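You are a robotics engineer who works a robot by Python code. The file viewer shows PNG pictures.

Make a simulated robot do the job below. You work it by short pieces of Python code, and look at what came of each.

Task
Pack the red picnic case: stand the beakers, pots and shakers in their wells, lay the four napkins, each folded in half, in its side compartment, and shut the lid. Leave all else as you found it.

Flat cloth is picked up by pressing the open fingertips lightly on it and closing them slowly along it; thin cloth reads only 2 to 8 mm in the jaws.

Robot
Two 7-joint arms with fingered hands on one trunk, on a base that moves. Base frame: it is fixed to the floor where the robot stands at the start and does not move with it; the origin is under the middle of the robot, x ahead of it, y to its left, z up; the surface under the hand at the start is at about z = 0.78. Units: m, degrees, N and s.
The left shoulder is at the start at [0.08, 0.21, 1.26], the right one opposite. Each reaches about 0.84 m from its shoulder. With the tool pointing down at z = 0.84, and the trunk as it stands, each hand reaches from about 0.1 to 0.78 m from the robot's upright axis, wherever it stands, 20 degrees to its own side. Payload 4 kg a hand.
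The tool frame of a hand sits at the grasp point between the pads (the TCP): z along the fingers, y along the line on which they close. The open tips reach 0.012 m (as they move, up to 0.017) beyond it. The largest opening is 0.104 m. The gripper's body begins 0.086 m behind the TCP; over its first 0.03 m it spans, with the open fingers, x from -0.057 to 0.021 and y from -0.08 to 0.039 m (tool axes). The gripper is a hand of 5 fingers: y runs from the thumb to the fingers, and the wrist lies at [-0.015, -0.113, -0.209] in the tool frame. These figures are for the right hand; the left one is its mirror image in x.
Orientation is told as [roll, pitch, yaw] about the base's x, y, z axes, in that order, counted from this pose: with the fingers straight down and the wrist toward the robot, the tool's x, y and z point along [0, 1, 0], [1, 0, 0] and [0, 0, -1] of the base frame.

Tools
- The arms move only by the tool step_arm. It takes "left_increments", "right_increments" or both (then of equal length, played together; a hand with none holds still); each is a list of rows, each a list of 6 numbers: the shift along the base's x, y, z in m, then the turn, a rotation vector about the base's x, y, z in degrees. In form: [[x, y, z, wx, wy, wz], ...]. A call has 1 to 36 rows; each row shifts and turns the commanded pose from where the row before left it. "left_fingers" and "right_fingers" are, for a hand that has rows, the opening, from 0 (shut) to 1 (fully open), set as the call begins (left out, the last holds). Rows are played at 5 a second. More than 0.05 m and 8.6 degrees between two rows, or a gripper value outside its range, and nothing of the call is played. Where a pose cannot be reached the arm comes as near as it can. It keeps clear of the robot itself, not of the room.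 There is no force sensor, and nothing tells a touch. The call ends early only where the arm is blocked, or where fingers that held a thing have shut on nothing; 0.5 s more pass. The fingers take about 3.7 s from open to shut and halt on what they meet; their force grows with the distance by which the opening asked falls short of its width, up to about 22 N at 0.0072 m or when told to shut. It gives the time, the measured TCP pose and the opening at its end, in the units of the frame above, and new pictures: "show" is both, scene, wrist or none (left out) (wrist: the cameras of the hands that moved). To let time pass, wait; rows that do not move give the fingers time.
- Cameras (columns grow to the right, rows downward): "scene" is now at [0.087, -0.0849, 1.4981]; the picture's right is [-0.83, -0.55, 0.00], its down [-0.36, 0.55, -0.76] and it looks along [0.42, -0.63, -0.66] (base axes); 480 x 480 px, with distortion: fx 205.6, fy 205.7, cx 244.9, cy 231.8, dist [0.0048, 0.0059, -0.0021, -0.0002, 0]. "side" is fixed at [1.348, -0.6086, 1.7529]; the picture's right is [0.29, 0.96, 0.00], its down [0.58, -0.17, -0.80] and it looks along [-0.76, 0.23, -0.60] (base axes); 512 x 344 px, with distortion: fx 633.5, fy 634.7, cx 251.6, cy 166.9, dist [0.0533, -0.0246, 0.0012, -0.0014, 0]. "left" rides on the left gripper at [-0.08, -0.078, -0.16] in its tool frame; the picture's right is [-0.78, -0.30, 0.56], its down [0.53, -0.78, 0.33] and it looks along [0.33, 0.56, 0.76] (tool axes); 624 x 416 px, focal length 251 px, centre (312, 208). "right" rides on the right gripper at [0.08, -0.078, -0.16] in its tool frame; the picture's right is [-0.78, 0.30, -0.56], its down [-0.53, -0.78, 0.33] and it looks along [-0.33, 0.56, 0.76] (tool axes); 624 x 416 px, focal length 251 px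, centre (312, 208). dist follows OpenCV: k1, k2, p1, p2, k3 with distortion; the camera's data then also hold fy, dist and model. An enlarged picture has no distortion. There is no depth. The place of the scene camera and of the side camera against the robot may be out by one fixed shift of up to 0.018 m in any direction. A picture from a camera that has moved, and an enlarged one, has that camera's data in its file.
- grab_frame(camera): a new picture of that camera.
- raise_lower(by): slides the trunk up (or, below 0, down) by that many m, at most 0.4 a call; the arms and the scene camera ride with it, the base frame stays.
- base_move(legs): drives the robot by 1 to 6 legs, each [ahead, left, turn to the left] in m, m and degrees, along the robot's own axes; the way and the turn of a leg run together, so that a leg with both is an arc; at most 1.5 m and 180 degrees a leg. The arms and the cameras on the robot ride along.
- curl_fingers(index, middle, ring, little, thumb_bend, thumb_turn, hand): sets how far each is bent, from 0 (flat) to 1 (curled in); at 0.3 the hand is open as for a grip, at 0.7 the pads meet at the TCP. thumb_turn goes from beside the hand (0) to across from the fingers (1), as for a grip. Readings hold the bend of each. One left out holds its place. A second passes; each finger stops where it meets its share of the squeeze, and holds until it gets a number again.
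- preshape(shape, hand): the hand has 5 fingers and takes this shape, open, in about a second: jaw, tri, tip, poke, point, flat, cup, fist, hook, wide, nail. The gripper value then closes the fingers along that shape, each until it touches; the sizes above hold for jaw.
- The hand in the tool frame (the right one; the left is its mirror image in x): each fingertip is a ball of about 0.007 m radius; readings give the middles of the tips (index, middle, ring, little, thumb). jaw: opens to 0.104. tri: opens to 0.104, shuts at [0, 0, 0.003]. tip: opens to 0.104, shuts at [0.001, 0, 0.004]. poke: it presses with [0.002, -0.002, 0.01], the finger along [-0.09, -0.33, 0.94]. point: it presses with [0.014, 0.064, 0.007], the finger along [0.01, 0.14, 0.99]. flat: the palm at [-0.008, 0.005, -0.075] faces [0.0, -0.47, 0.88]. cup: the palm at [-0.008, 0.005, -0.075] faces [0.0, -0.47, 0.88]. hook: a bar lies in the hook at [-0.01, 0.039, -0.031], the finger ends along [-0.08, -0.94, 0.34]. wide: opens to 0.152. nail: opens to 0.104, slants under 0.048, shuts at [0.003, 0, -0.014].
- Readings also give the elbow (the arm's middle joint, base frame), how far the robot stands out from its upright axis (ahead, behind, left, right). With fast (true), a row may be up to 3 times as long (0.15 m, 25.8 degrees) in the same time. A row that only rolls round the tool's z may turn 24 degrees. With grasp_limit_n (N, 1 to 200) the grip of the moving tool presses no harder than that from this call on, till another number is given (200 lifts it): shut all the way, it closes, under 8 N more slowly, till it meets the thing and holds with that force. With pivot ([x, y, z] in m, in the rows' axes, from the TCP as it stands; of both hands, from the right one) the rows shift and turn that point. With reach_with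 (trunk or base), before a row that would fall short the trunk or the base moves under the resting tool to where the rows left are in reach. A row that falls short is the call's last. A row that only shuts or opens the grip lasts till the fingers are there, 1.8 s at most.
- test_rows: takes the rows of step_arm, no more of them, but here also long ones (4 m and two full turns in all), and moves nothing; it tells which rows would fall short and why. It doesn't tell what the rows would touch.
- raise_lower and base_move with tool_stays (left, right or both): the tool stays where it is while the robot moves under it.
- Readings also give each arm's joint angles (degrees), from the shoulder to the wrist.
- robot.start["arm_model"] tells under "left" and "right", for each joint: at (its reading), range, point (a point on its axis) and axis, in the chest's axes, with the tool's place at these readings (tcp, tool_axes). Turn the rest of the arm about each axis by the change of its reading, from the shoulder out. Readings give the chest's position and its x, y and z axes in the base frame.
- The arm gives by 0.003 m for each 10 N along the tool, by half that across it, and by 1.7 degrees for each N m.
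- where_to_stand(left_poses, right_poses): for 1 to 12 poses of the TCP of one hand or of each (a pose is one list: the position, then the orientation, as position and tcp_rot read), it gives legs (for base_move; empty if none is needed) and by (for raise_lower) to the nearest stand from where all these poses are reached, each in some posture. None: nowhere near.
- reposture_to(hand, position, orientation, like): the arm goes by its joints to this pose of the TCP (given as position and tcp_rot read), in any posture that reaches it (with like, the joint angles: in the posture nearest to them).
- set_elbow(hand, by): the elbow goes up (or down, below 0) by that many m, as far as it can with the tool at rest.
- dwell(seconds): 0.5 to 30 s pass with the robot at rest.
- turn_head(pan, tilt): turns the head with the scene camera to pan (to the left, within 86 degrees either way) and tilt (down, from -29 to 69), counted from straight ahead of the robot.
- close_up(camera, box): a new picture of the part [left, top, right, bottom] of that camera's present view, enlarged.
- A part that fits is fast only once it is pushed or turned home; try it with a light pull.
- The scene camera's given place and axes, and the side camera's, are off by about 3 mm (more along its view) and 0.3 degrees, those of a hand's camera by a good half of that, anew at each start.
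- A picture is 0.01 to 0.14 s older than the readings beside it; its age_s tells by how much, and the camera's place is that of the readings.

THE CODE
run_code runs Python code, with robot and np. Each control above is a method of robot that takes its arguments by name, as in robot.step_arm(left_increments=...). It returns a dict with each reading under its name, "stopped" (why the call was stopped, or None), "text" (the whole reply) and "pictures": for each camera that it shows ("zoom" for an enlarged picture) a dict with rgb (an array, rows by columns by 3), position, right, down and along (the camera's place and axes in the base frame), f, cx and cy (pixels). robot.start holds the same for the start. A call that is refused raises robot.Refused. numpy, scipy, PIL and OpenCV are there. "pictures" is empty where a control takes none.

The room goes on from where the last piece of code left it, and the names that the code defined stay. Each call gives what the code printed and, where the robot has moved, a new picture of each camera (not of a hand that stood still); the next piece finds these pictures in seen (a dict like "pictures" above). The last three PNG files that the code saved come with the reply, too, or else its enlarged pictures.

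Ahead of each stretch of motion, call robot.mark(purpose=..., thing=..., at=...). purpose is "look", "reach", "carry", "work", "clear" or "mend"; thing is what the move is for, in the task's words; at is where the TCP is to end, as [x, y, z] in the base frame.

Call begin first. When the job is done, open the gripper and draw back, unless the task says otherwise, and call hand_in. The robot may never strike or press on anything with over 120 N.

Request:
begin()

```text
The code runs in /workdir/runs/start0.
time_s: 0.0
left_position: [0.4877, -0.0835, 1.2018]
left_tcp_rot: [0.1, 0.0, 0.0]
left_width: 0.1037
left_shape: jaw
left_bend: [0.3, 0.3, 0.3, 0.3, 0.3, 0.97]
left_fingertips: [[-0.006, 0.0583, 0.0028], [0.011, 0.0588, 0.0039], [0.028, 0.0602, 0.0], [0.0432, 0.057, -0.0193], [0.0, -0.0591, 0.0023]]
left_joint angles: [-70.5, 80.0, 40.9, 81.3, -68.5, -98.2, 2.8]
left_elbow: [0.165, -0.07, 1.193]
right_position: [0.372, -0.4274, 1.1087]
right_tcp_rot: [0.1, 0.1, 0.0]
right_width: 0.1037
right_shape: jaw
right_bend: [0.3, 0.3, 0.3, 0.3, 0.3, 0.97]
right_fingertips: [[0.0062, 0.057, 0.0037], [-0.0112, 0.0588, 0.0047], [-0.0284, 0.0588, -0.0004], [-0.0428, 0.0569, -0.0192], [-0.0003, -0.0585, 0.0018]]
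right_joint angles: [89.3, 57.0, -44.5, 113.5, 66.7, -102.9, -0.9]
right_elbow: [0.069, -0.454, 1.085]
trunk travel left (down, up): [-0.635, 0.205]
robot x, y, heading: [-0.0035, 0.0012, 0.1]
stands out: [0.56, 0.27, 0.29, 0.53]
chest position: [0.0023, -0.0026, 1.2601]
chest axes: [[1.0, 0.0, -0.0018], [0.0, 1.0, 0.0021], [0.0018, -0.0021, 1.0]]
head pan, tilt: [-56.4, 40.8]
at 0 s; pictures: scene, right, left, side
```

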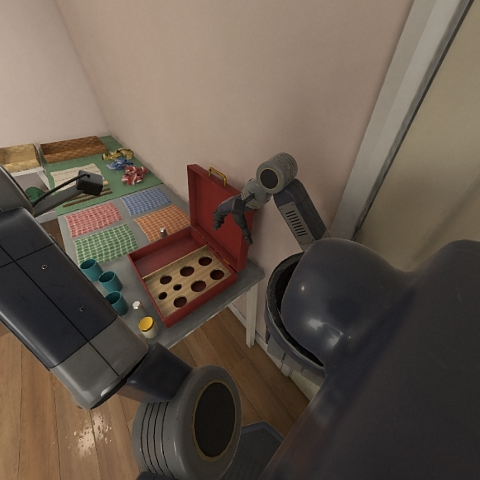

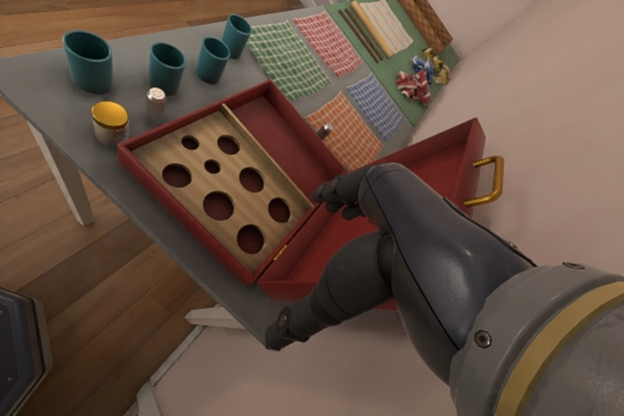

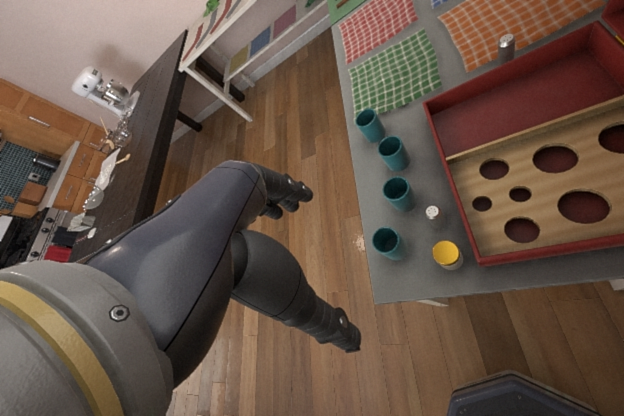

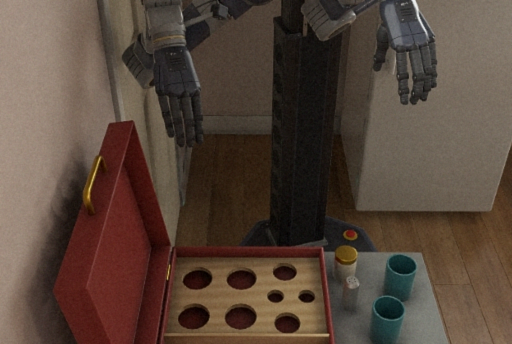

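```python
import json
print(robot.start.keys())
for k,v in robot.start.items():
    if k not in('pictures','text'): print(k,v)
for c,p in robot.start['pictures'].items():
    print(c,{k:(v if k!='rgb' else v.shape) for k,v in p.items()})
print([m for m in dir(robot) if not m.startswith('_')])
r=robot.close_up(camera='scene',box=[40,130,280,370])
print({k:(v if k!='rgb' else v.shape) for k,v in r['pictures']['zoom'].items()})
```

```text
dict_keys(['stopped', 'text', 'time_s', 'left_position', 'left_tcp_rot', 'left_width', 'left_shape', 'left_bend', 'left_fingertips', 'left_joint angles', 'left_elbow', 'right_position', 'right_tcp_rot', 'right_width', 'right_shape', 'right_bend', 'right_fingertips', 'right_joint angles', 'right_elbow', 'trunk travel left (down, up)', 'robot x, y, heading', 'stands out', 'chest position', 'chest axes', 'head pan, tilt', 'pictures', 'arm_model'])
stopped None
time_s 0.0
left_position [0.4877, -0.0835, 1.2018]
left_tcp_rot [0.1, 0.0, 0.0]
left_width 0.1037
left_shape jaw
left_bend [0.3, 0.3, 0.3, 0.3, 0.3, 0.97]
left_fingertips [[-0.006, 0.0583, 0.0028], [0.011, 0.0588, 0.0039], [0.028, 0.0602, 0.0], [0.0432, 0.057, -0.0193], [0.0, -0.0591, 0.0023]]
left_joint angles [-70.5, 80.0, 40.9, 81.3, -68.5, -98.2, 2.8]
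left_elbow [0.165, -0.07, 1.193]
right_position [0.372, -0.4274, 1.1087]
right_tcp_rot [0.1, 0.1, 0.0]
right_width 0.1037
right_shape jaw
right_bend [0.3, 0.3, 0.3, 0.3, 0.3, 0.97]
right_fingertips [[0.0062, 0.057, 0.0037], [-0.0112, 0.0588, 0.0047], [-0.0284, 0.0588, -0.0004], [-0.0428, 0.0569, -0.0192], [-0.0003, -0.0585, 0.0018]]
right_joint angles [89.3, 57.0, -44.5, 113.5, 66.7, -102.9, -0.9]
right_elbow [0.069, -0.454, 1.085]
trunk travel left (down, up) [-0.635, 0.205]
robot x, y, heading [-0.0035, 0.0012, 0.1]
stands out [0.56, 0.27, 0.29, 0.53]
chest position [0.0023, -0.0026, 1.2601]
chest axes [[1.0, 0.0, -0.0018], [0.0, 1.0, 0.0021], [0.0018, -0.0021, 1.0]]
head pan, tilt [-56.4, 40.8]
arm_model {'left': {'at': [-70.53, 80.01, 40.88, 81.31, -68.53, -98.16, 2.75], 'range': [[-107.0, 107.0], [-66.0, 124.0], [-147.0, 147.0], [2.0, 147.0], [-164.0, 164.0], [-115.0, 115.0], [-172.0, 172.0]], 'point': [[0.0776, 0.2128, 0.0698], [0.0777, 0.2127, -0.0002], [0.1073, 0.1291, -0.0156], [0.1631, -0.0679, -0.0664], [0.226, -0.0536, 0.0075], [0.3691, -0.0629, 0.1526], [0.4114, -0.063, 0.0969]], 'axis': [[-0.0018, 0.0021, 1.0], [-0.9428, -0.3333, -0.001], [-0.3286, 0.9289, 0.1709], [-0.6761, -0.3577, 0.6441], [-0.7015, 0.0454, -0.7112], [-0.038, -0.9989, -0.0263], [-0.6049, 0.002, 0.7963]], 'slides': [False, False, False, False, False, False, False], 'tcp': [0.4834, -0.0784, -0.0562], 'tool_axes': [[-0.0003, 1.0, -0.0028], [1.0, 0.0003, 0.0038], [0.0038, -0.0028, -1.0]]}, 'right': {'at': [89.25, 56.95, -44.51, 113.46, 66.7, -102.91, -0.91], 'range': [[-107.0, 107.0], [-66.0, 124.0], [-147.0, 147.0], [2.0, 147.0], [-164.0, 164.0], [-115.0, 115.0], [-172.0, 172.0]], 'point': [[0.0776, -0.2072, 0.0707], [0.0777, -0.2073, 0.0007], [0.0788, -0.2829, -0.0482], [0.0672, -0.4516, -0.1744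], [0.123, -0.4344, -0.0956], [0.254, -0.4371, 0.0608], [0.2962, -0.4372, 0.005]], 'axis': [[0.0018, -0.0021, -1.0], [-0.9999, -0.0131, -0.0018], [0.0119, -0.8393, -0.5436], [-0.7091, -0.3904, 0.5872], [0.642, -0.0131, 0.7666], [-0.0126, -0.9999, -0.0065], [0.6037, -0.0025, -0.7972]], 'slides': [False, False, False, False, False, False, False], 'tcp': [0.368, -0.4227, -0.1482], 'tool_axes': [[0.0, 1.0, -0.0031], [1.0, 0.0, 0.0024], [0.0024, -0.0031, -1.0]]}}
scene {'position': array([ 0.087 , -0.0849,  1.4981]), 'right': array([-8.329e-01, -5.534e-01,  3.000e-04]), 'down': array([-0.363 ,  0.5458, -0.7552]), 'along': array([ 0.4178, -0.6291, -0.6555]), 'f': 205.6, 'cx': 244.9, 'cy': 231.8, 'fy': 205.7, 'dist': array([ 0.0048,  0.0059, -0.0021, -0.0002,  0.    ]), 'model': 'radial', 'age_s': 0.027, 'rgb': (480, 480, 3)}
right {'position': array([ 0.2945, -0.3482,  1.2678]), 'right': array([ 0.2975, -0.777 ,  0.5547]), 'down': array([-0.7772, -0.5345, -0.3319]), 'along': array([ 0.5544, -0.3323, -0.7631]), 'f': 251.3, 'cx': 312.0, 'cy': 208.0, 'age_s': 0.04, 'rgb': (416, 624, 3)}
left {'position': array([ 0.4097, -0.1637,  1.3611]), 'right': array([-0.2959, -0.775 , -0.5584]), 'down': array([-0.7775,  0.5351, -0.3306]), 'along': array([ 0.555 ,  0.3363, -0.7609]), 'f': 251.3, 'cx': 312.0, 'cy': 208.0, 'age_s': 0.052, 'rgb': (416, 624, 3)}
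side {'position': array([ 1.348 , -0.6086,  1.7529]), 'right': array([0.2874, 0.9578, 0.    ]), 'down': array([ 0.5783, -0.1735, -0.7971]), 'along': array([-0.7635,  0.2291, -0.6038]), 'f': 633.5, 'cx': 251.6, 'cy': 166.9, 'fy': 634.7, 'dist': array([ 0.0533, -0.0246,  0.0012, -0.0014,  0.    ]), 'model': 'radial', 'age_s': 0.097, 'rgb': (344, 512, 3)}
['Refused', 'start']
{'position': array([ 0.087 , -0.0849,  1.4981]), 'right': array([-8.329e-01, -5.534e-01,  3.000e-04]), 'down': array([-0.363 ,  0.5458, -0.7552]), 'along': array([ 0.4178, -0.6291, -0.6555]), 'f': 412.1, 'cx': 408.0, 'cy': 202.9, 'age_s': 0.027, 'rgb': (480, 480, 3)}
at 0 s; pictures: 002_zoom.png
```

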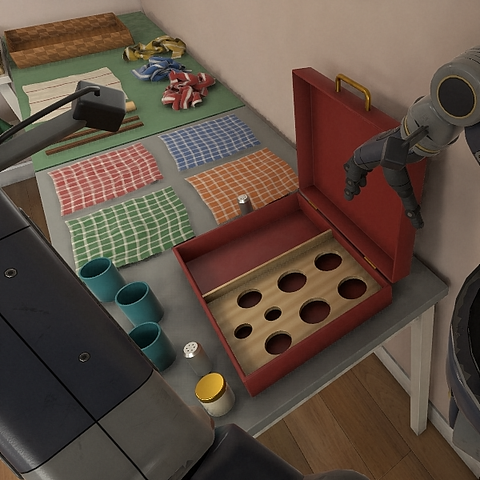

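```python
from PIL import Image
import cv2
def sv(p,name,scale=1):
    im=Image.fromarray(p['rgb'] if isinstance(p,dict) else p)
    if scale!=1: im=im.resize((int(im.width*scale),int(im.height*scale)),Image.LANCZOS)
    im.save(name)
Z={}
Z['l1']=robot.close_up(camera='left',box=[324,0,624,320])['pictures']['zoom']
Z['r1']=robot.close_up(camera='right',box=[40,0,460,320])['pictures']['zoom']
Z['s1']=robot.close_up(camera='side',box=[130,200,450,344])['pictures']['zoom']
sv(Z['l1'],'a.png',1.6);sv(Z['r1'],'b.png',1.6);sv(Z['s1'],'c.png',1.6)
```

```text
at 0 s; pictures: a.png, b.png, c.png
```

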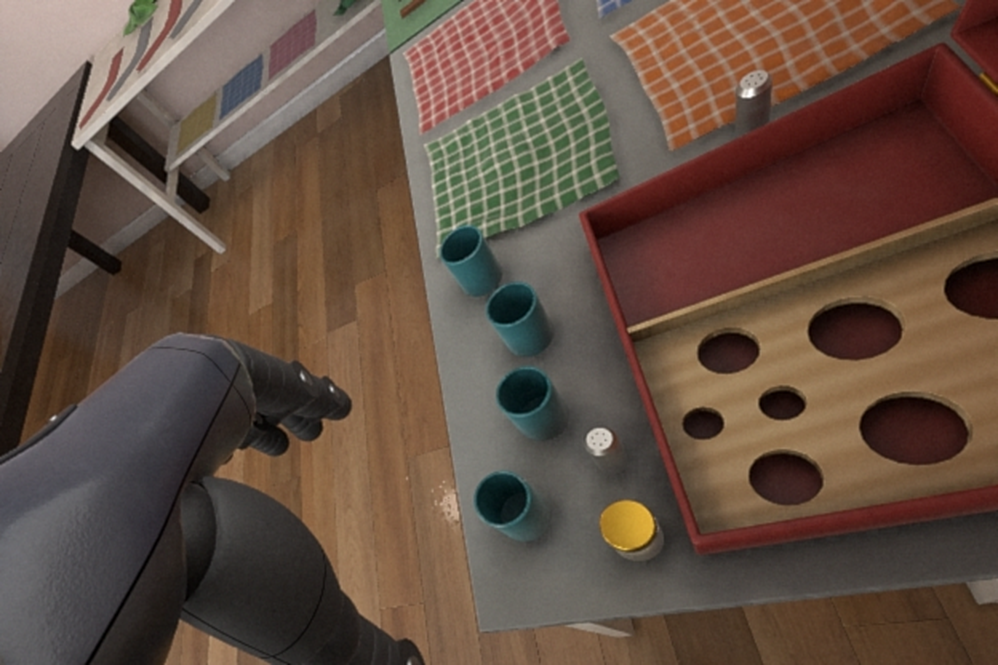

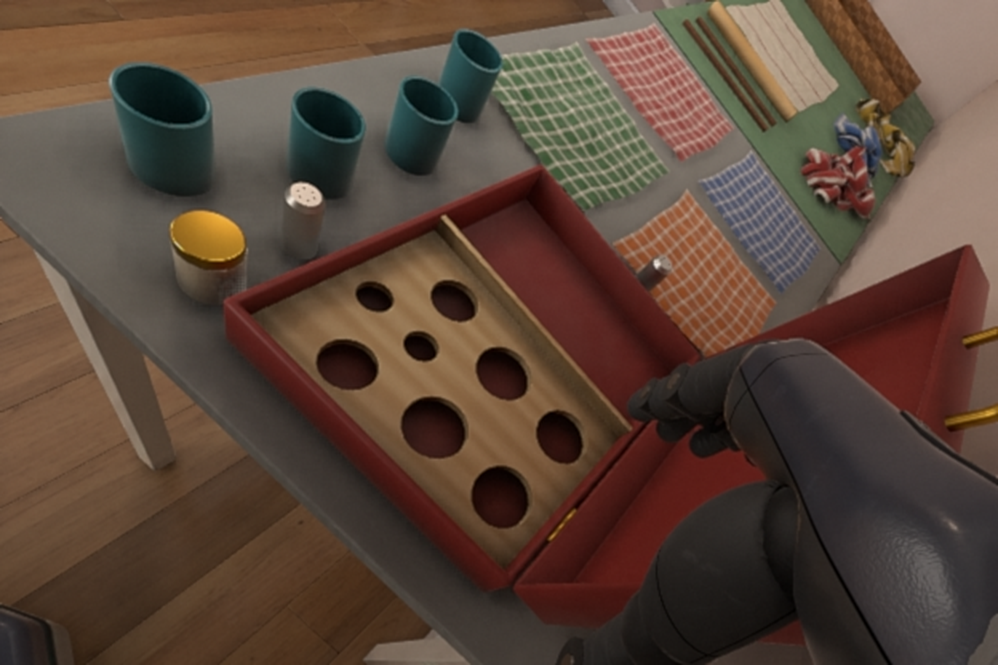

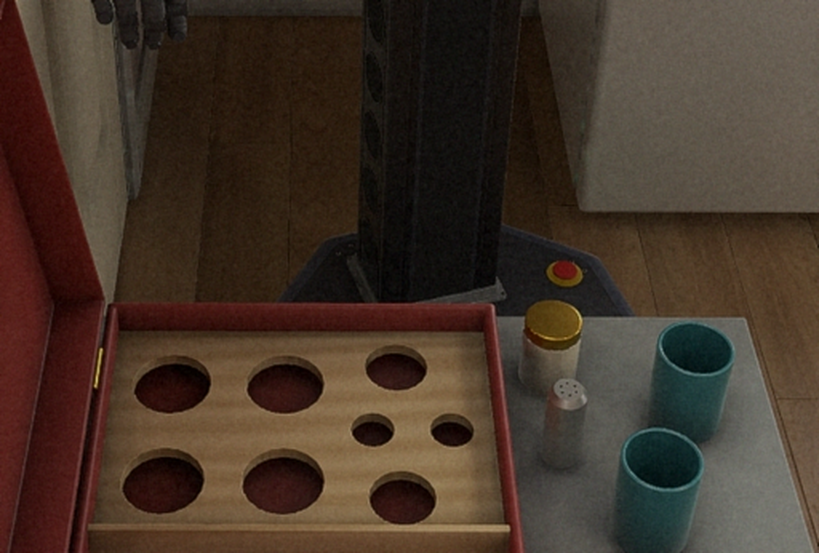

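```python
from scipy.spatial.transform import Rotation as Rot
np.set_printoptions(precision=4,suppress=True,linewidth=150)
def ray(p,u,v):
    fx=p['f'];fy=p.get('fy',fx)
    if 'dist' in p and p['dist'] is not None:
        K=np.array([[fx,0,p['cx']],[0,fy,p['cy']],[0,0,1.]])
        x,y=cv2.undistortPoints(np.array([[[u,v]]],float),K,np.array(p['dist'],float))[0,0]
    else: x,y=(u-p['cx'])/fx,(v-p['cy'])/fy
    d=x*np.array(p['right'])+y*np.array(p['down'])+np.array(p['along'])
    return np.array(p['position']),d/np.linalg.norm(d)
def onz(p,u,v,z):
    o,d=ray(p,u,v);return o+d*(z-o[2])/d[2]
def proj(p,P):
    P=np.atleast_2d(P)-p['position']
    c=np.stack([P@p['right'],P@p['down'],P@p['along']],1)
    x,y=c[:,0]/c[:,2],c[:,1]/c[:,2]
    if 'dist' in p and p['dist'] is not None:
        k1,k2,p1,p2,k3=p['dist'];r2=x*x+y*y;s=1+k1*r2+k2*r2**2+k3*r2**3
        x,y=x*s+2*p1*x*y+p2*(r2+2*x*x),y*s+p1*(r2+2*y*y)+2*p2*x*y
    return np.stack([p['f']*x+p['cx'],p.get('fy',p['f'])*y+p['cy']],1)
def tri(*obs):
    A=np.zeros((3,3));b=np.zeros(3);rs=[]
    for p,u,v in obs:
        o,d=ray(p,u,v);M=np.eye(3)-np.outer(d,d);A+=M;b+=M@o;rs.append((o,M))
    X=np.linalg.solve(A,b)
    return X,[round(float(np.linalg.norm(M@(X-o))),4) for o,M in rs]
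S0=robot.start['pictures']
for k in Z: print(k,Z[k]['rgb'].shape,Z[k]['f'],Z[k]['cx'],Z[k]['cy'])
s=1.6
def T3(l,r,sd=None):
    o=[(Z['l1'],l[0]/s,l[1]/s),(Z['r1'],r[0]/s,r[1]/s)]
    X=tri(*o)
    if sd: 
        return X, proj(Z['s1'],X[0])[0]*s, sd
    return X
print('corner near front',T3((698,545),(226,300),(494,307)))
print('corner far front',T3((582,214),(541,167)))
print('pot top',T3((628,524),(209,235),(553,319)))
print('shaker top',T3((600,440),(304,195),(569,391)))
print('shaker2 top',T3((755,83),(662,265)))
print('b1',T3((503,499),(161,96),(695,348)))
print('b2',T3((524,391),(328,114),(662,458)))
print('b3',T3((513,304),(428,99)))
print('b4',T3((463,245),(476,50)))
print('w pot near',T3((786,477),(347,364),(396,367)))
print('w pot far',T3((728,351),(454,300),(403,497)))
print('w sh1',T3((703,423),(374,296),(452,430)))
print('w sh2',T3((782,403),(420,346),(372,430)))
print('w b near',T3((915,429),(434,427),(285,383)))
print('w b far',T3((855,329),(502,373),(284,481)))
print('green c',T3((619,178),(586,208)), T3((583,60),(668,171)), T3((425,146),(579,43)))
print('red c',T3((570,38),(682,160)),T3((422,133),(586,40)))
print('table corner',onz(Z['l1'],480/s,631/s,.78))
```

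```text
l1 (416, 624, 3) 326.7 218.4 270.4
r1 (416, 624, 3) 326.7 392.6 270.4
s1 (346, 512, 3) 1017.4 194.5 62.0
corner near front ((array([ 0.4933, -0.1931,  0.8434]), [0.0021, 0.0021]), array([502.3975, 298.2707]), (494, 307))
corner far front (array([ 0.8634, -0.3046,  0.8334]), [0.0001, 0.0001])
pot top ((array([ 0.5306, -0.1564,  0.8474]), [0.0008, 0.0008]), array([564.3752, 317.1452]), (553, 319))
shaker top ((array([ 0.608 , -0.1776,  0.8528]), [0.0005, 0.0005]), array([581.0624, 388.785 ]), (569, 391))
shaker2 top (array([ 0.8575, -0.4933,  0.8443]), [0.0012, 0.0012])
b1 ((array([ 0.6015, -0.0726,  0.8605]), [0.0006, 0.0006]), array([706.1282, 345.8742]), (695, 348))
b2 ((array([ 0.691 , -0.1448,  0.8611]), [0.0, 0.0]), array([673.8978, 454.8875]), (662, 458))
b3 (array([ 0.7909, -0.1858,  0.863 ]), [0.0, 0.0])
b4 (array([ 0.9113, -0.179 ,  0.8629]), [0.0006, 0.0006])
w pot near ((array([ 0.5148, -0.279 ,  0.8161]), [0.0001, 0.0001]), array([408.3045, 363.8752]), (396, 367))
w pot far ((array([ 0.6368, -0.3154,  0.8143]), [0.0003, 0.0003]), array([416.947 , 494.7494]), (403, 497))
w sh1 ((array([ 0.5881, -0.2593,  0.8143]), [0.0002, 0.0002]), array([465.3108, 428.3602]), (452, 430))
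w sh2 ((array([ 0.5707, -0.3161,  0.8136]), [0.0001, 0.0001]), array([386.4368, 428.6361]), (372, 430))
w b near ((array([ 0.5057, -0.3659,  0.8167]), [0.0001, 0.0001]), array([298.8623, 378.7384]), (285, 383))
w b far ((array([ 0.5962, -0.3928,  0.815 ]), [0.0006, 0.0006]), array([298.4032, 476.0068]), (284, 481))
green c (array([ 0.9184, -0.3757,  0.7855]), [0.0022, 0.0022]) (array([ 1.1407, -0.4567,  0.7817]), [0.0002, 0.0002]) (array([ 1.2418, -0.2269,  0.7786]), [0.0031, 0.0031])
red c (array([ 1.2   , -0.4703,  0.7807]), [0.0001, 0.0001]) (array([ 1.2683, -0.2332,  0.78  ]), [0.0005, 0.0005])
table corner [0.5151 0.0322 0.78  ]
at 0 s; pictures: none, as the robot has not moved
```

```python
Z['l2']=robot.close_up(camera='left',box=[0,0,330,260])['pictures']['zoom']
Z['c2']=robot.close_up(camera='scene',box=[0,120,170,240])['pictures']['zoom']
Z['r2']=robot.close_up(camera='right',box=[230,0,480,190])['pictures']['zoom']
sv(Z['l2'],'a.png',1.6);sv(Z['c2'],'b.png',2);sv(Z['r2'],'c.png',1.6)
```

```text
at 0 s; pictures: a.png, b.png, c.png
```

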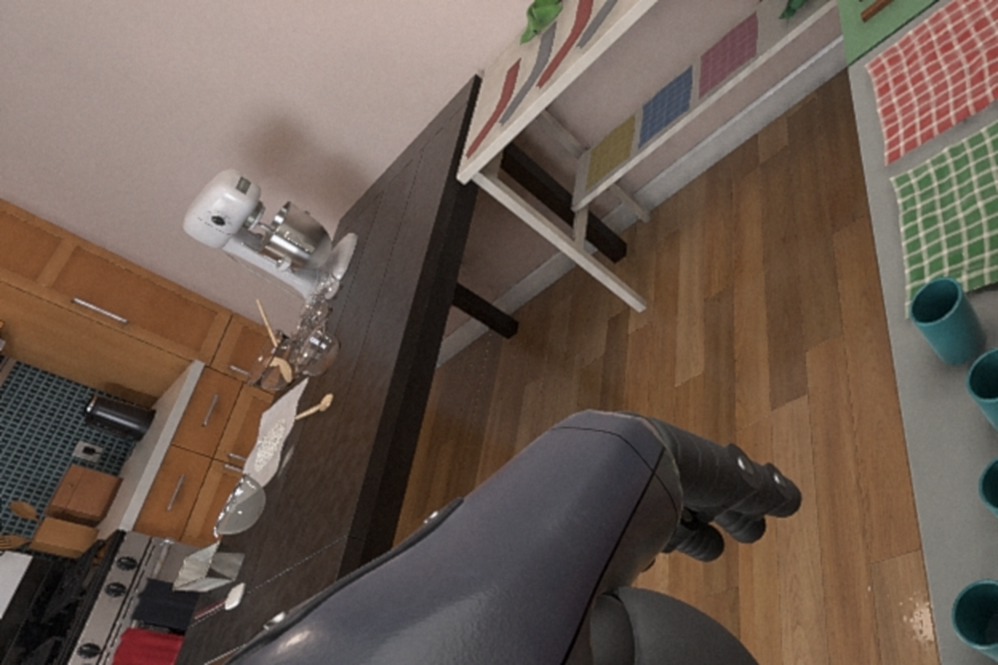

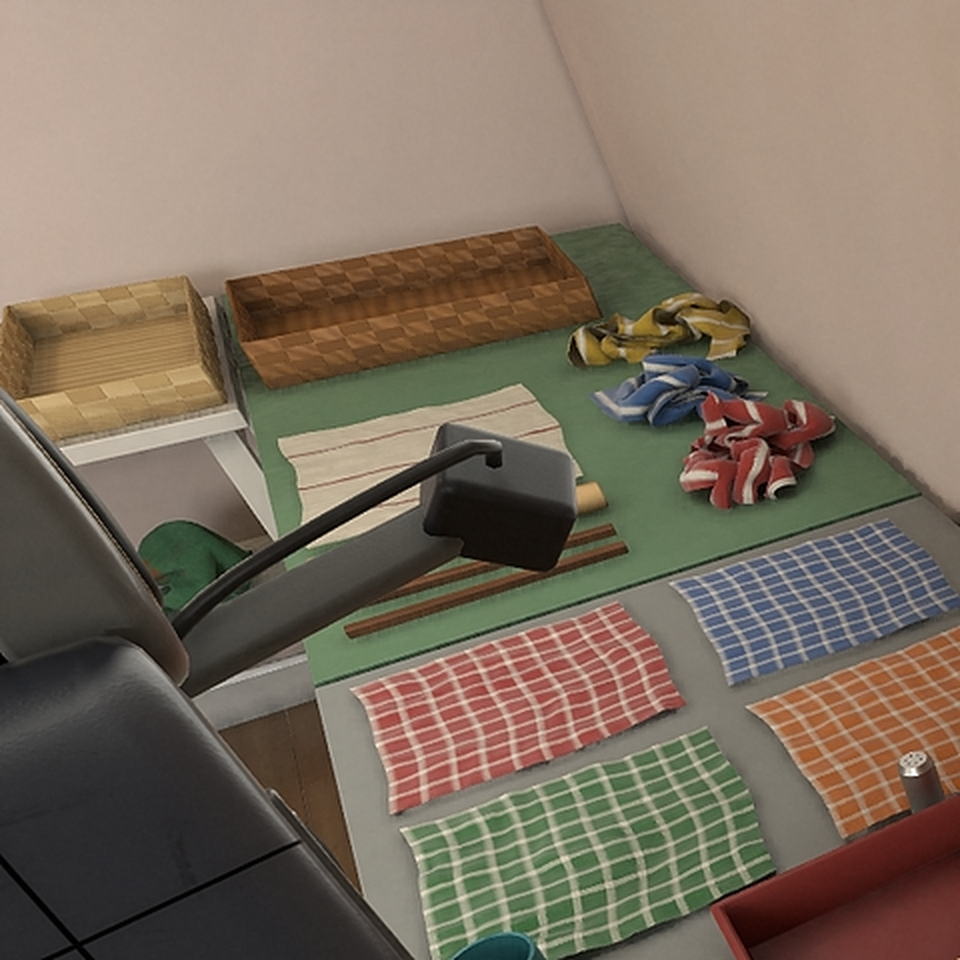

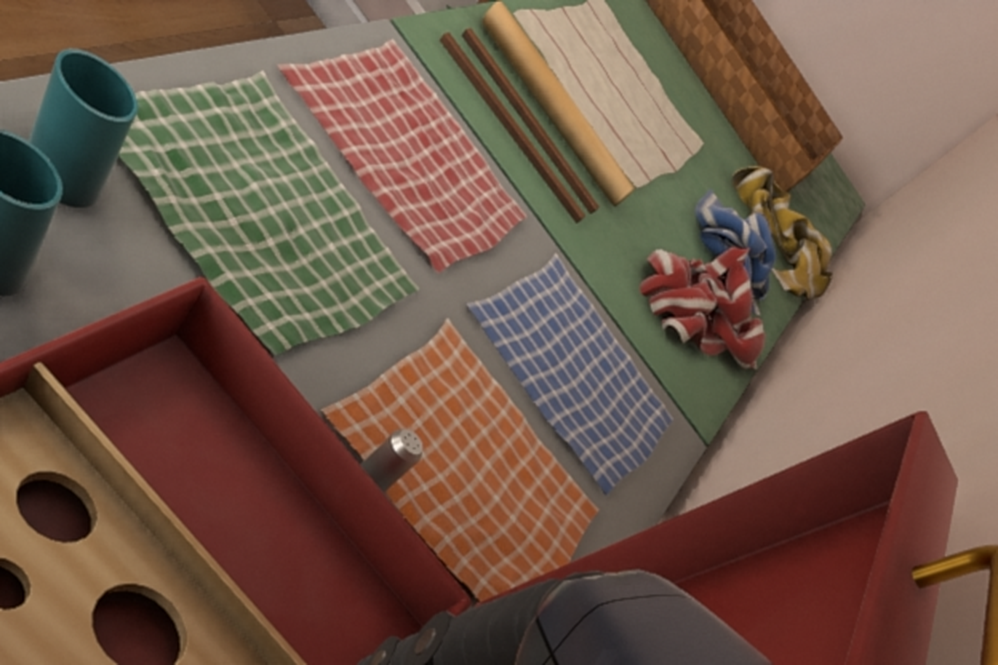

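```python
a=onz(Z['l1'],480/s,631/s,.78); b=onz(Z['l1'],391/s,56/s,.78)
print(a,b,np.degrees(np.arctan2(*(b-a)[1::-1])))
c1=onz(Z['l1'],997/s,580/s,.78);print(c1,np.degrees(np.arctan2(*(c1-a)[1::-1])))
th=np.radians(-16.7)
U=np.array([np.cos(th),np.sin(th),0]);V=np.array([-np.sin(th),np.cos(th),0]);O=np.array([a[0],a[1],0])
def tf(P): P=np.array(P)-O; return np.array([P@U,P@V,P[2]])
def bf(u,v,z): return O+u*U+v*V+np.array([0,0,z])
for n,P in dict(cnf=[0.4933,-0.1931,0.8434],cff=[0.8634,-0.3046,0.8334],pot=[0.5306,-0.1564,0.8474],sh=[0.608,-0.1776,0.8528],sh2=[0.8575,-0.4933,0.8443],b1=[0.6015,-0.0726,0.8605],b2=[0.691,-0.1448,0.8611],b3=[0.7909,-0.1858,0.863],b4=[0.9113,-0.179,0.8629],wp1=[0.5148,-0.279,0.8161],wp2=[0.6368,-0.3154,0.8143],ws1=[0.5881,-0.2593,0.8143],ws2=[0.5707,-0.3161,0.8136],wb1=[0.5057,-0.3659,0.8167],wb2=[0.5962,-0.3928,0.815],robot=[0,0,0]).items(): print(n,tf(P))
for n,uv in dict(wb3=(500,497),wb4=(560,437)).items(): print(n,tf(onz(Z['r1'],uv[0]/s,uv[1]/s,.815)))
for n,uv in dict(back_near=(497,590),div_back=(631,429),div_front=(444,217)).items(): print(n,tf(onz(Z['r1'],uv[0]/s,uv[1]/s,.836)))
for n,uv in dict(g1=(265,71),g2=(418,290),g3=(275,357),r1=(279,65),r2=(396,40),r3=(527,217),r4=(439,271),bl1=(467,304),bl2=(557,254),bl3=(672,421),bl4=(607,493),o1=(322,411),o2=(448,319),o3=(598,510),tb=(708,444),tfr=(391,20)).items(): print(n,tf(onz(Z['r2'],uv[0]/s,uv[1]/s,.782)))
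# floor things
for n,uv in dict(whiteleg=(643,310),darkleg1=(620,258),darkleg2=(512,335)).items(): print(n,tf(onz(Z['l2'],uv[0]/s,uv[1]/s,0)))
for n,uv in dict(dark1=(478,77),dark2=(345,545),white=(461,180)).items(): print(n,tf(onz(Z['l2'],uv[0]/s,uv[1]/s,0.78)),tf(onz(Z['l2'],uv[0]/s,uv[1]/s,0.9)))
print('leg',tf(onz(Z['r1'],160/s,466/s,0)))
z0=seen if False else None
# lid top corners
print(tri((Z['r1'],968/s,245/s),(S0['scene'],189,165)), tf(tri((Z['r1'],968/s,245/s),(S0['scene'],187.5,165))[0]))
print(tf(onz(S0['scene'],265,274,.78)))
```

```text
[0.5151 0.0322 0.78  ] [ 1.5284 -0.2773  0.78  ] -16.98476493923492
[ 0.3981 -0.3415  0.78  ] -107.37970175981717
cnf [ 0.0439 -0.222   0.8434]
cff [ 0.4304 -0.2225  0.8334]
pot [ 0.069  -0.1762  0.8474]
sh [ 0.1493 -0.1742  0.8528]
sh2 [ 0.479  -0.4049  0.8443]
b1 [ 0.1129 -0.0755  0.8605]
b2 [ 0.2193 -0.119   0.8611]
b3 [ 0.3268 -0.1295  0.863 ]
b4 [ 0.4402 -0.0884  0.8629]
wp1 [ 0.0891 -0.2981  0.8161]
wp2 [ 0.2165 -0.2979  0.8143]
ws1 [ 0.1537 -0.2582  0.8143]
ws2 [ 0.1533 -0.3176  0.8136]
wb1 [ 0.1054 -0.384   0.8167]
wb2 [ 0.1998 -0.3837  0.815 ]
robot [-0.4841 -0.1788  0.    ]
wb3 [ 0.1047 -0.4701  0.815 ]
wb4 [ 0.198  -0.4705  0.815 ]
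back_near [ 0.0364 -0.5204  0.836 ]
div_back [ 0.2589 -0.5174  0.836 ]
div_front [ 0.2613 -0.2299  0.836 ]
g1 [ 0.7703 -0.0403  0.782 ]
g2 [ 0.7406 -0.2914  0.782 ]
g3 [ 0.5029 -0.2778  0.782 ]
r1 [ 0.7982 -0.0373  0.782 ]
r2 [ 1.0427 -0.0372  0.782 ]
r3 [ 1.0365 -0.2846  0.782 ]
r4 [ 0.7955 -0.286   0.782 ]
bl1 [ 0.7988 -0.3292  0.782 ]
bl2 [ 1.0409 -0.3402  0.782 ]
bl3 [ 1.0153 -0.5855  0.782 ]
bl4 [ 0.785  -0.5754  0.782 ]
o1 [ 0.5046 -0.3348  0.782 ]
o2 [ 0.751  -0.3309  0.782 ]
o3 [ 0.7491 -0.5789  0.782 ]
tb [ 1.0578 -0.6429  0.782 ]
tfr [ 1.0644 -0.0123  0.782 ]
whiteleg [1.9789 1.3307 0.    ]
darkleg1 [2.4013 1.5045 0.    ]
darkleg2 [2.4013 2.3069 0.    ]
dark1 [2.5309 1.3943 0.78  ] [1.999  1.0613 0.9   ]
dark2 [0.6714 1.4478 0.78  ] [0.5235 1.1038 0.9   ]
white [1.8996 1.3177 0.78  ] [1.4981 1.0006 0.9   ]
leg [ 0.0302 -0.0476  0.    ]
(array([ 0.7139, -0.6182,  1.156 ]), [0.007, 0.007]) [ 0.3981 -0.5701  1.1497]
[-0.0089 -0.6532  0.78  ]
at 0 s; pictures: none, as the robot has not moved
```

```python
from scipy.optimize import least_squares
AM=robot.start['arm_model']
R0=np.array([[0,1,0],[1,0,0],[0,0,-1.]]).T
def rpy2R(r): return Rot.from_euler('xyz',r,degrees=True).as_matrix()@R0
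def R2rpy(R): return Rot.from_matrix(R@R0.T).as_euler('xyz',degrees=True)
def rod(a,t):
    K=np.array([[0,-a[2],a[1]],[a[2],0,-a[0]],[-a[1],a[0],0]]);return np.eye(3)+np.sin(t)*K+(1-np.cos(t))*K@K
MD={h:dict(at=np.array(m['at']),P=np.array(m['point']),A=np.array([np.array(x)/np.linalg.norm(x) for x in m['axis']]),tcp=np.array(m['tcp']),Rt=Rot.from_matrix(np.array(m['tool_axes']).T).as_matrix(),rng=np.array(m['range'])) for h,m in AM.items()}
def fk(h,q,full=False):
    m=MD[h];R=np.eye(3);t=np.zeros(3);pts=[];axs=[]
    for i in range(7):
        pts.append(R@m['P'][i]+t);axs.append(R@m['A'][i])
        Ri=rod(m['A'][i],np.radians(q[i]-m['at'][i]));ti=m['P'][i]-Ri@m['P'][i]
        t=R@ti+t;R=R@Ri
    if full: return R@m['tcp']+t,R@m['Rt'],np.array(pts),np.array(axs)
    return R@m['tcp']+t,R@m['Rt']
def ik(h,p,R,q0,it=60,marg=3):
    q=np.array(q0,float);lo=MD[h]['rng'][:,0]+marg;hi=MD[h]['rng'][:,1]-marg
    for k in range(it):
        t,Rr,pts,axs=fk(h,q,True)
        e=np.r_[p-t,0.25*Rot.from_matrix(R@Rr.T).as_rotvec()]
        if np.linalg.norm(e)<2e-4: break
        J=np.vstack([np.cross(axs,t-pts).T,0.25*axs.T])
        w=np.ones(7)
        for _ in range(2):
            Jw=J*w;dq=np.degrees(w*(Jw.T@np.linalg.solve(Jw@Jw.T+4e-4*np.eye(6),e)))
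            bad=((q<=lo+1e-6)&(dq<0))|((q>=hi-1e-6)&(dq>0))
            if not bad.any():break
            w[bad]=0
        dq*=min(1,15/np.abs(dq).max());q=np.clip(q+dq,lo,hi)
    return q,np.linalg.norm(e)
for h in MD:
    P=MD[h]['P'];print(h,[round(np.linalg.norm(P[i+1]-P[i]),3) for i in range(6)],np.linalg.norm(P[3]-P[1]),np.linalg.norm(P[5]-P[3]),MD[h]['Rt'].T@(P[5]-MD[h]['tcp']),MD[h]['Rt'].T@MD[h]['A'][6])
    q=MD[h]['at'].copy();best=0
    for e in range(2,60,2):
        q[3]=e;pts=fk(h,q,True)[2];best=max(best,np.linalg.norm(pts[5]-pts[1]))
    print('wrist reach',best)
for n,uv in dict(cab1=(366,210),cab2=(492,210),basefl=(243,246),basefr=(373,250)).items(): print(n,tf(onz(S0['side'],*uv,0)),onz(S0['side'],*uv,0.0),onz(S0['side'],*uv,0.25))
print(robot.where_to_stand(right_poses=[list(bf(0.1,-0.47,0.86))+[0,0,-106.7],list(bf(0.44,-0.09,0.86))+[0,0,-106.7]]))
```

```text
left [np.float64(0.07), np.float64(0.09), np.float64(0.211), np.float64(0.098), np.float64(0.204), np.float64(0.07)] 0.3006858160938091 0.300702510797632 [ 0.0149 -0.1135 -0.2093] [-0.0001 -0.6019 -0.7986]
wrist reach 0.5992712622184759
right [np.float64(0.07), np.float64(0.09), np.float64(0.211), np.float64(0.098), np.float64(0.204), np.float64(0.07)] 0.30075363671949173 0.30070505482947907 [-0.015  -0.1135 -0.2092] [-0.      0.6018  0.7987]
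wrist reach 0.5993405008047347
cab1 [-1.0332  0.1063  0.    ] [-0.444   0.4309  0.    ] [-0.1884  0.2826  0.25  ]
cab2 [-1.035   0.6316  0.    ] [-0.2948  0.9345  0.    ] [-0.0605  0.7145  0.25  ]
basefl [-0.8183 -0.4081  0.    ] [-0.386  -0.1235  0.    ] [-0.1387 -0.1927  0.25  ]
basefr [-0.7969  0.0992  0.    ] [-0.2197  0.3562  0.    ] [0.0039 0.2186 0.25  ]
{'stopped': None, 'text': 'legs: [[0.45, 0.3, 0.0]]\nby: 0.0', 'legs': [[0.45, 0.3, 0.0]], 'by': 0.0, 'pictures': {}}
at 0 s; pictures: scene, side
```

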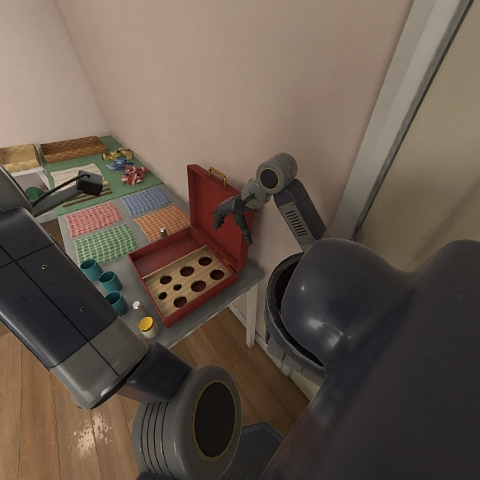

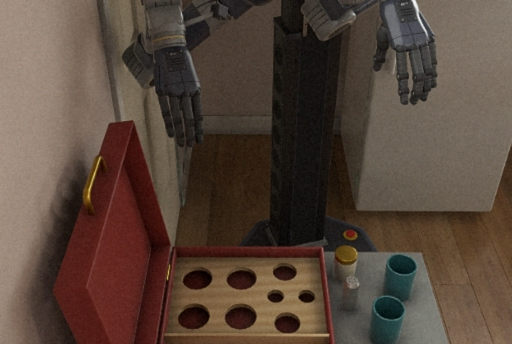

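```python
def Rz(d): return Rot.from_euler('z',d,degrees=True).as_matrix()
def Rx(d): return Rot.from_euler('x',d,degrees=True).as_matrix()
def Ry(d): return Rot.from_euler('y',d,degrees=True).as_matrix()
# table-frame tool orientation: yaw measured from 'fingers side toward the wall'
def Rt_(yaw=0,pitch=0,roll=0): return Rz(-90+yaw)@Ry(pitch)@Rx(roll)@R0
rng=np.random.default_rng(0)
def margin(h,q): return np.min(np.minimum(q-MD[h]['rng'][:,0],MD[h]['rng'][:,1]-q))
def reach(h,stand,p,R,n=10):
    su,sv_,hd,zc=stand; Rc=Rz(-90+hd); pc=Rc.T@(np.array(p)-[su,sv_,zc]); Rr=Rc.T@R
    best=(-1,None)
    base=np.array([-20,60,50,80,-60,-70,0.]) if h=='left' else np.array([20,60,-50,80,60,-70,0.])
    for k in range(n):
        q,e=ik(h,pc,Rr,base+(rng.normal(size=7)*[35,25,35,15,35,15,40] if k else 0),marg=0)
        if e<1e-3 and q[5]<20 and margin(h,q)>best[0]: best=(margin(h,q),q)
    return best
for stand in [(0.36,0.24,0,1.26),(0.36,0.24,0,1.32),(0.36,0.28,0,1.26),(0.42,0.22,0,1.3)]:
    print(stand)
    for n,p in dict(b1=(.113,-.075,.85),b1up=(.113,-.075,.97),b4=(.44,-.088,.85),b4up=(.44,-.088,.97),wb3=(.105,-.47,.855),wb3up=(.105,-.47,.95),sh2=(.479,-.405,.845)).items():
        m,q=reach('right',stand,p,Rt_());print('  ',n,round(m),None if q is None else q.round())
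```

```text
(0.36, 0.24, 0, 1.26)
   b1 22 [ 82. -39. -32. 125.  12. -71. -62.]
   b1up 5 [ 82. -20. -50. 142.   6. -98. -35.]
   b4 39 [  56.  -20. -105.   98.  -46.  -76.   46.]
   b4up 11 [ -79.   22.   19.  109.  -40. -104.   42.]
   wb3 34 [ 11.  52. -12.  36.  12. -50.  -5.]
   wb3up 46 [ 30.  71. -75.  48.  55. -53.  20.]
   sh2 15 [-27.  65. -58.  17.  21. -50.  57.]
(0.36, 0.24, 0, 1.32)
   b1 33 [ 27. -30.  -2. 114.  18. -52. -33.]
   b1up 13 [ 70. -30. -33. 134.  10. -81. -44.]
   b4 46 [  52.  -16. -101.   89.  -45.  -68.   54.]
   b4up 33 [  61.  -28. -110.  104.  -51.  -82.   36.]
   wb3 20 [ 18.  58. -63.  22.  51. -33.   5.]
   wb3up 40 [ 28.  66. -75.  42.  53. -46.  17.]
   sh2 -1 None
(0.36, 0.28, 0, 1.26)
   b1 27 [ 72. -27. -37. 120.   8. -69. -43.]
   b1up 12 [ 86.  -7. -64. 135.   7. -98. -20.]
   b4 29 [ 64. -37. -93.  93. -54. -62.  30.]
   b4up 28 [  78.  -38. -119.  105.  -54.  -86.   23.]
   wb3 7 [ 10.  68. -46.   9.  48. -37.  -5.]
   wb3up 27 [ 21.  77. -80.  29.  69. -47.  11.]
   sh2 -1 None
(0.42, 0.22, 0, 1.3)
   b1 32 [ 42. -25.   4. 115.  30. -65. -52.]
   b1up 13 [ 71. -17. -20. 134.  23. -95. -46.]
   b4 44 [ 13. -17. -61. 103. -42. -69.  49.]
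   b4up 25 [  -4.   87. -120.  119.   44.  -90.  134.]
   wb3 30 [  31.   70. -109.   32.   89.  -26.    8.]
   wb3up 46 [ 18.  51.  -9.  48.  14. -62. -12.]
   sh2 34 [-14.  53. -56.  36.  11. -52.  58.]
at 0 s; pictures: none, as the robot has not moved
```

```python
ST=dict(robot.start)
def upd(r):
    global ST
    for k,v in r.items():
        if k not in('pictures','text'): ST[k]=v
    if r.get('stopped'): print('STOPPED:',r['stopped'])
    return r
def base_now():
    x,y,h=ST['robot x, y, heading'];t=tf([x,y,0]);return t[0],t[1],h-np.degrees(th)
def leg(a,b):
    d=np.array(b[:2])-a[:2];h=np.radians(a[2]);dt=np.radians(b[2]-a[2])
    d=np.array([[np.cos(h),np.sin(h)],[-np.sin(h),np.cos(h)]])@d
    if abs(dt)>1e-6:
        A=np.array([[np.sin(dt),-(1-np.cos(dt))],[1-np.cos(dt),np.sin(dt)]])/dt;d=np.linalg.solve(A,d)
    return [float(d[0]),float(d[1]),float(b[2]-a[2])]
def sim_leg(a,l,n=10):
    out=[];p=np.array(a,float)
    for i in range(n*10):
        h=np.radians(p[2]+l[2]/n/20);p=p+np.array([l[0]*np.cos(h)-l[1]*np.sin(h),l[0]*np.sin(h)+l[1]*np.cos(h),l[2]])/(n*10)
        if i%10==9: out.append(p.copy())
    return np.array(out)
a=np.array(base_now());mid=np.array([-0.10,0.40,-42]);l1=leg(a,mid);print(a,l1)
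P=sim_leg(a,l1);print(np.c_[P,np.hypot(P[:,0],P[:,1])])
robot.mark(purpose='reach',thing='beakers',at=[float(x) for x in bf(-0.12,-0.17,1.11)])
r=upd(robot.base_move(legs=[l1]));print(r['text']);print(base_now())
```

```text
[-0.4878 -0.1787 16.8   ] [0.26365792811620237, 0.6787525096535869, -58.8]
[[ -0.4785  -0.1065  10.92     0.4902]
 [ -0.4618  -0.0357   5.04     0.4632]
 [ -0.438    0.0331  -0.84     0.4392]
 [ -0.4072   0.0991  -6.72     0.4191]
 [ -0.3698   0.1615 -12.6      0.4036]
 [ -0.3262   0.2198 -18.48     0.3934]
 [ -0.2769   0.2734 -24.36     0.3891]
 [ -0.2224   0.3216 -30.24     0.391 ]
 [ -0.1632   0.3639 -36.12     0.3989]
 [ -0.1      0.4    -42.       0.4123]]
time_s: 4.4
left_position: [0.7111, -0.0311, 1.2014]
left_tcp_rot: [0.1, 0.1, -59.0]
left_width: 0.1037
left_shape: jaw
left_bend: [0.3, 0.3, 0.3, 0.3, 0.3, 0.97]
left_fingertips: [[-0.006, 0.0583, 0.0028], [0.011, 0.0588, 0.0039], [0.028, 0.0602, 0.0], [0.0432, 0.057, -0.0193], [0.0, -0.0591, 0.0023]]
left_joint angles: [-70.5, 80.0, 40.9, 81.3, -68.5, -98.2, 2.8]
left_elbow: [0.556, 0.252, 1.193]
right_position: [0.3567, -0.1086, 1.1089]
right_tcp_rot: [0.0, 0.1, -59.0]
right_width: 0.1037
right_shape: jaw
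right_bend: [0.3, 0.3, 0.3, 0.3, 0.3, 0.97]
right_fingertips: [[0.0062, 0.057, 0.0037], [-0.0112, 0.0588, 0.0047], [-0.0284, 0.0588, -0.0004], [-0.0428, 0.0569, -0.0192], [-0.0003, -0.0585, 0.0018]]
right_joint angles: [89.2, 57.0, -44.5, 113.5, 66.7, -103.0, -0.9]
right_elbow: [0.177, 0.137, 1.085]
trunk travel left (down, up): [-0.635, 0.205]
robot x, y, heading: [0.53, 0.4255, -59.2]
stands out: [0.56, 0.27, 0.29, 0.53]
chest position: [0.5303, 0.4267, 1.2601]
chest axes: [[0.5148, -0.8573, -0.0018], [0.8573, 0.5148, 0.0016], [-0.0004, -0.0024, 1.0]]
head pan, tilt: [-56.4, 40.8]
cut short: leg 1
(np.float64(-0.09874588231677817), np.float64(0.3810174240099409), np.float64(-42.5))
at 4 s; pictures: scene, right, left, side
```

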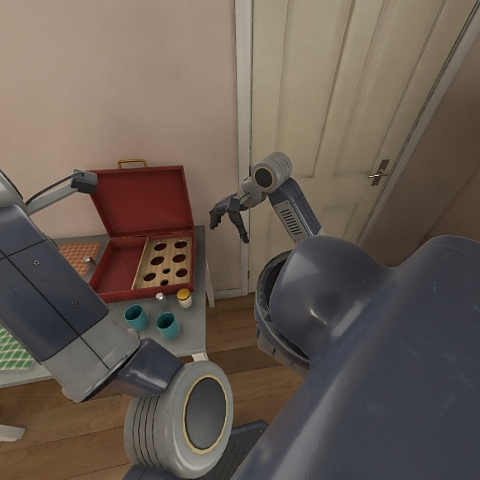

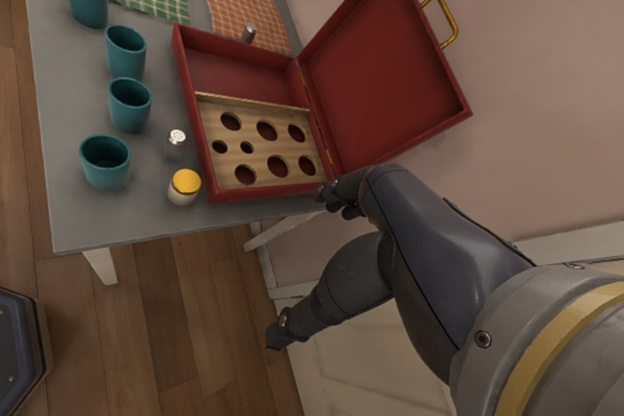

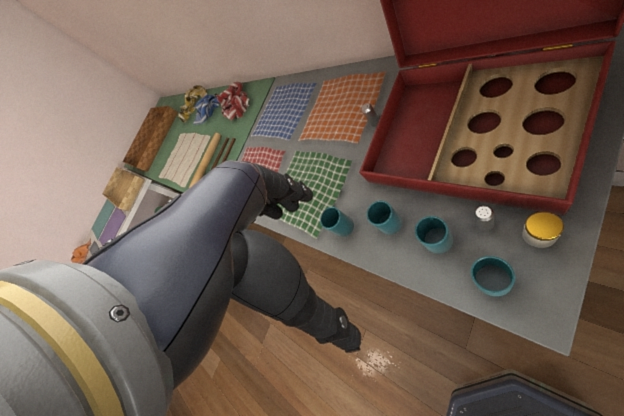

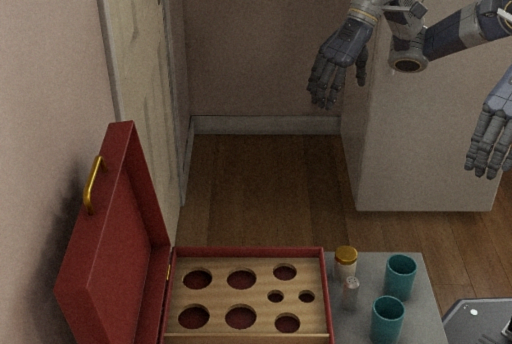

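```python
S1=dict(seen)
Z['l3']=robot.close_up(camera='left',box=[300,150,600,320])['pictures']['zoom']
Z['l4']=robot.close_up(camera='left',box=[324,0,624,220])['pictures']['zoom']
Z['r3']=robot.close_up(camera='right',box=[40,0,400,260])['pictures']['zoom']
sv(Z['l3'],'a.png',1.6);sv(Z['l4'],'b.png',1.6);sv(Z['r3'],'c.png',1.6)
```

```text
at 4 s; pictures: a.png, b.png, c.png
```

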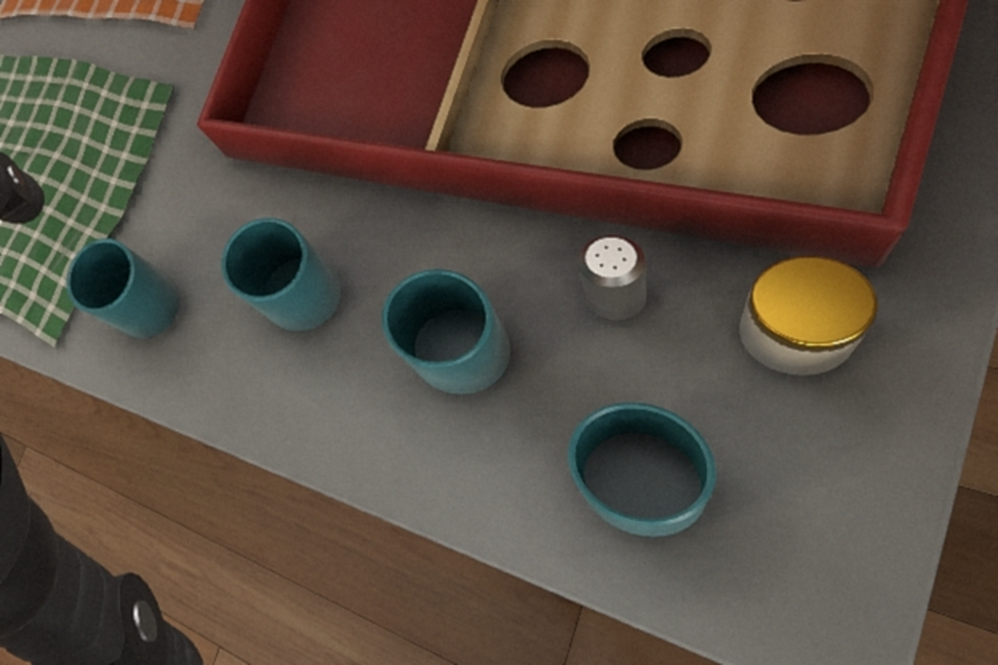

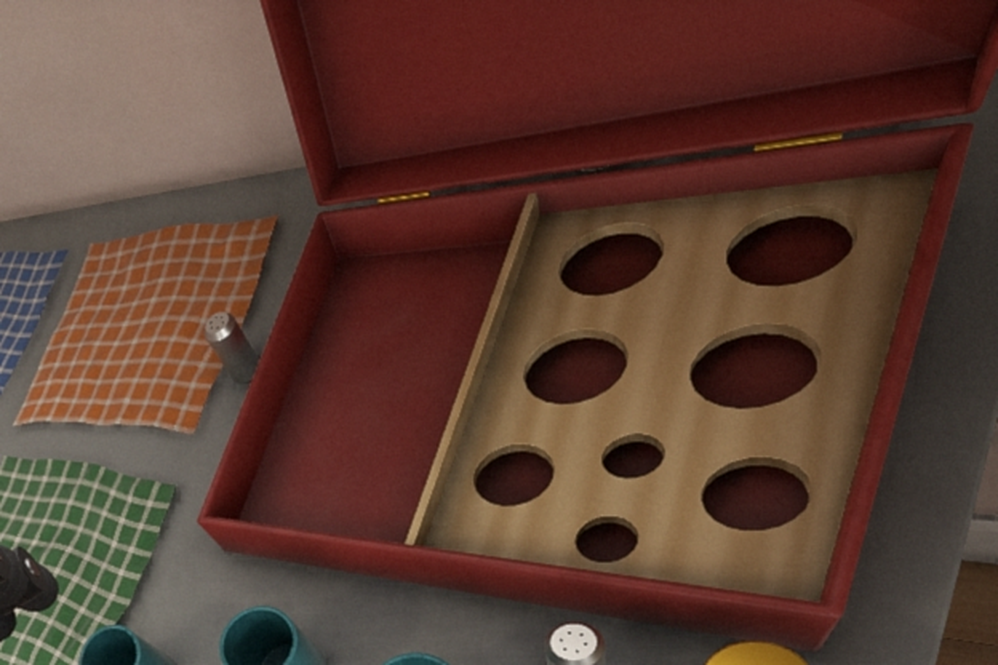

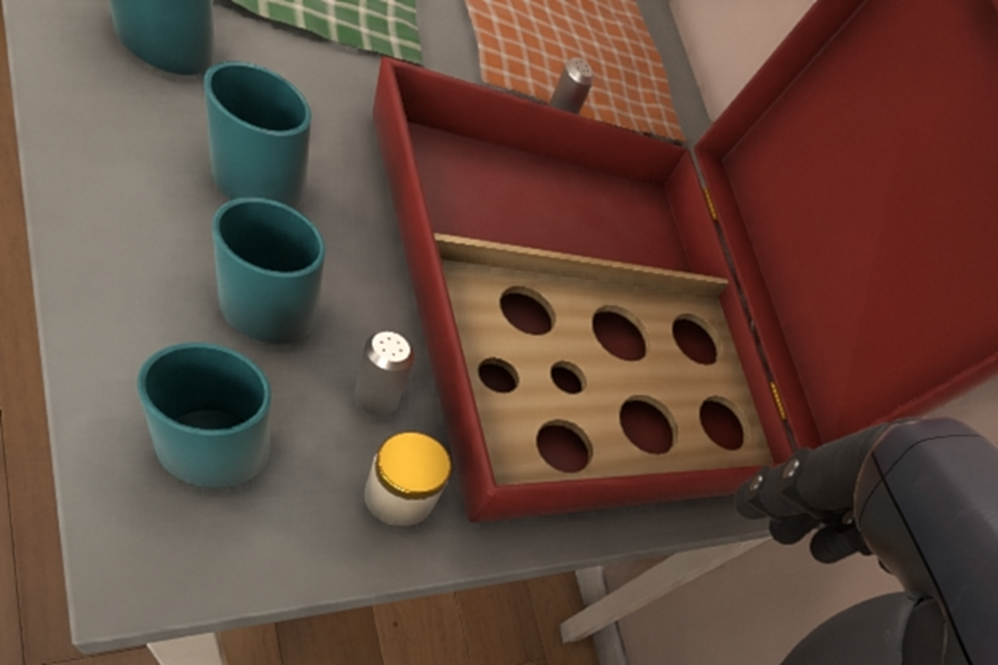

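```python
def br(p,g=0.6): return (255*(p['rgb']/255.)**g).astype(np.uint8)
Z['l5']=robot.close_up(camera='left',box=[450,25,555,85])['pictures']['zoom']
Z['r5']=robot.close_up(camera='right',box=[265,75,370,155])['pictures']['zoom']
Z['s5']=robot.close_up(camera='side',box=[20,224,200,344])['pictures']['zoom']
sv(br(Z['l5']),'a.png',1.6);sv(br(Z['r5']),'b.png',1.6);sv(br(Z['s5']),'c.png',1.6)
```

```text
at 4 s; pictures: a.png, b.png, c.png
```

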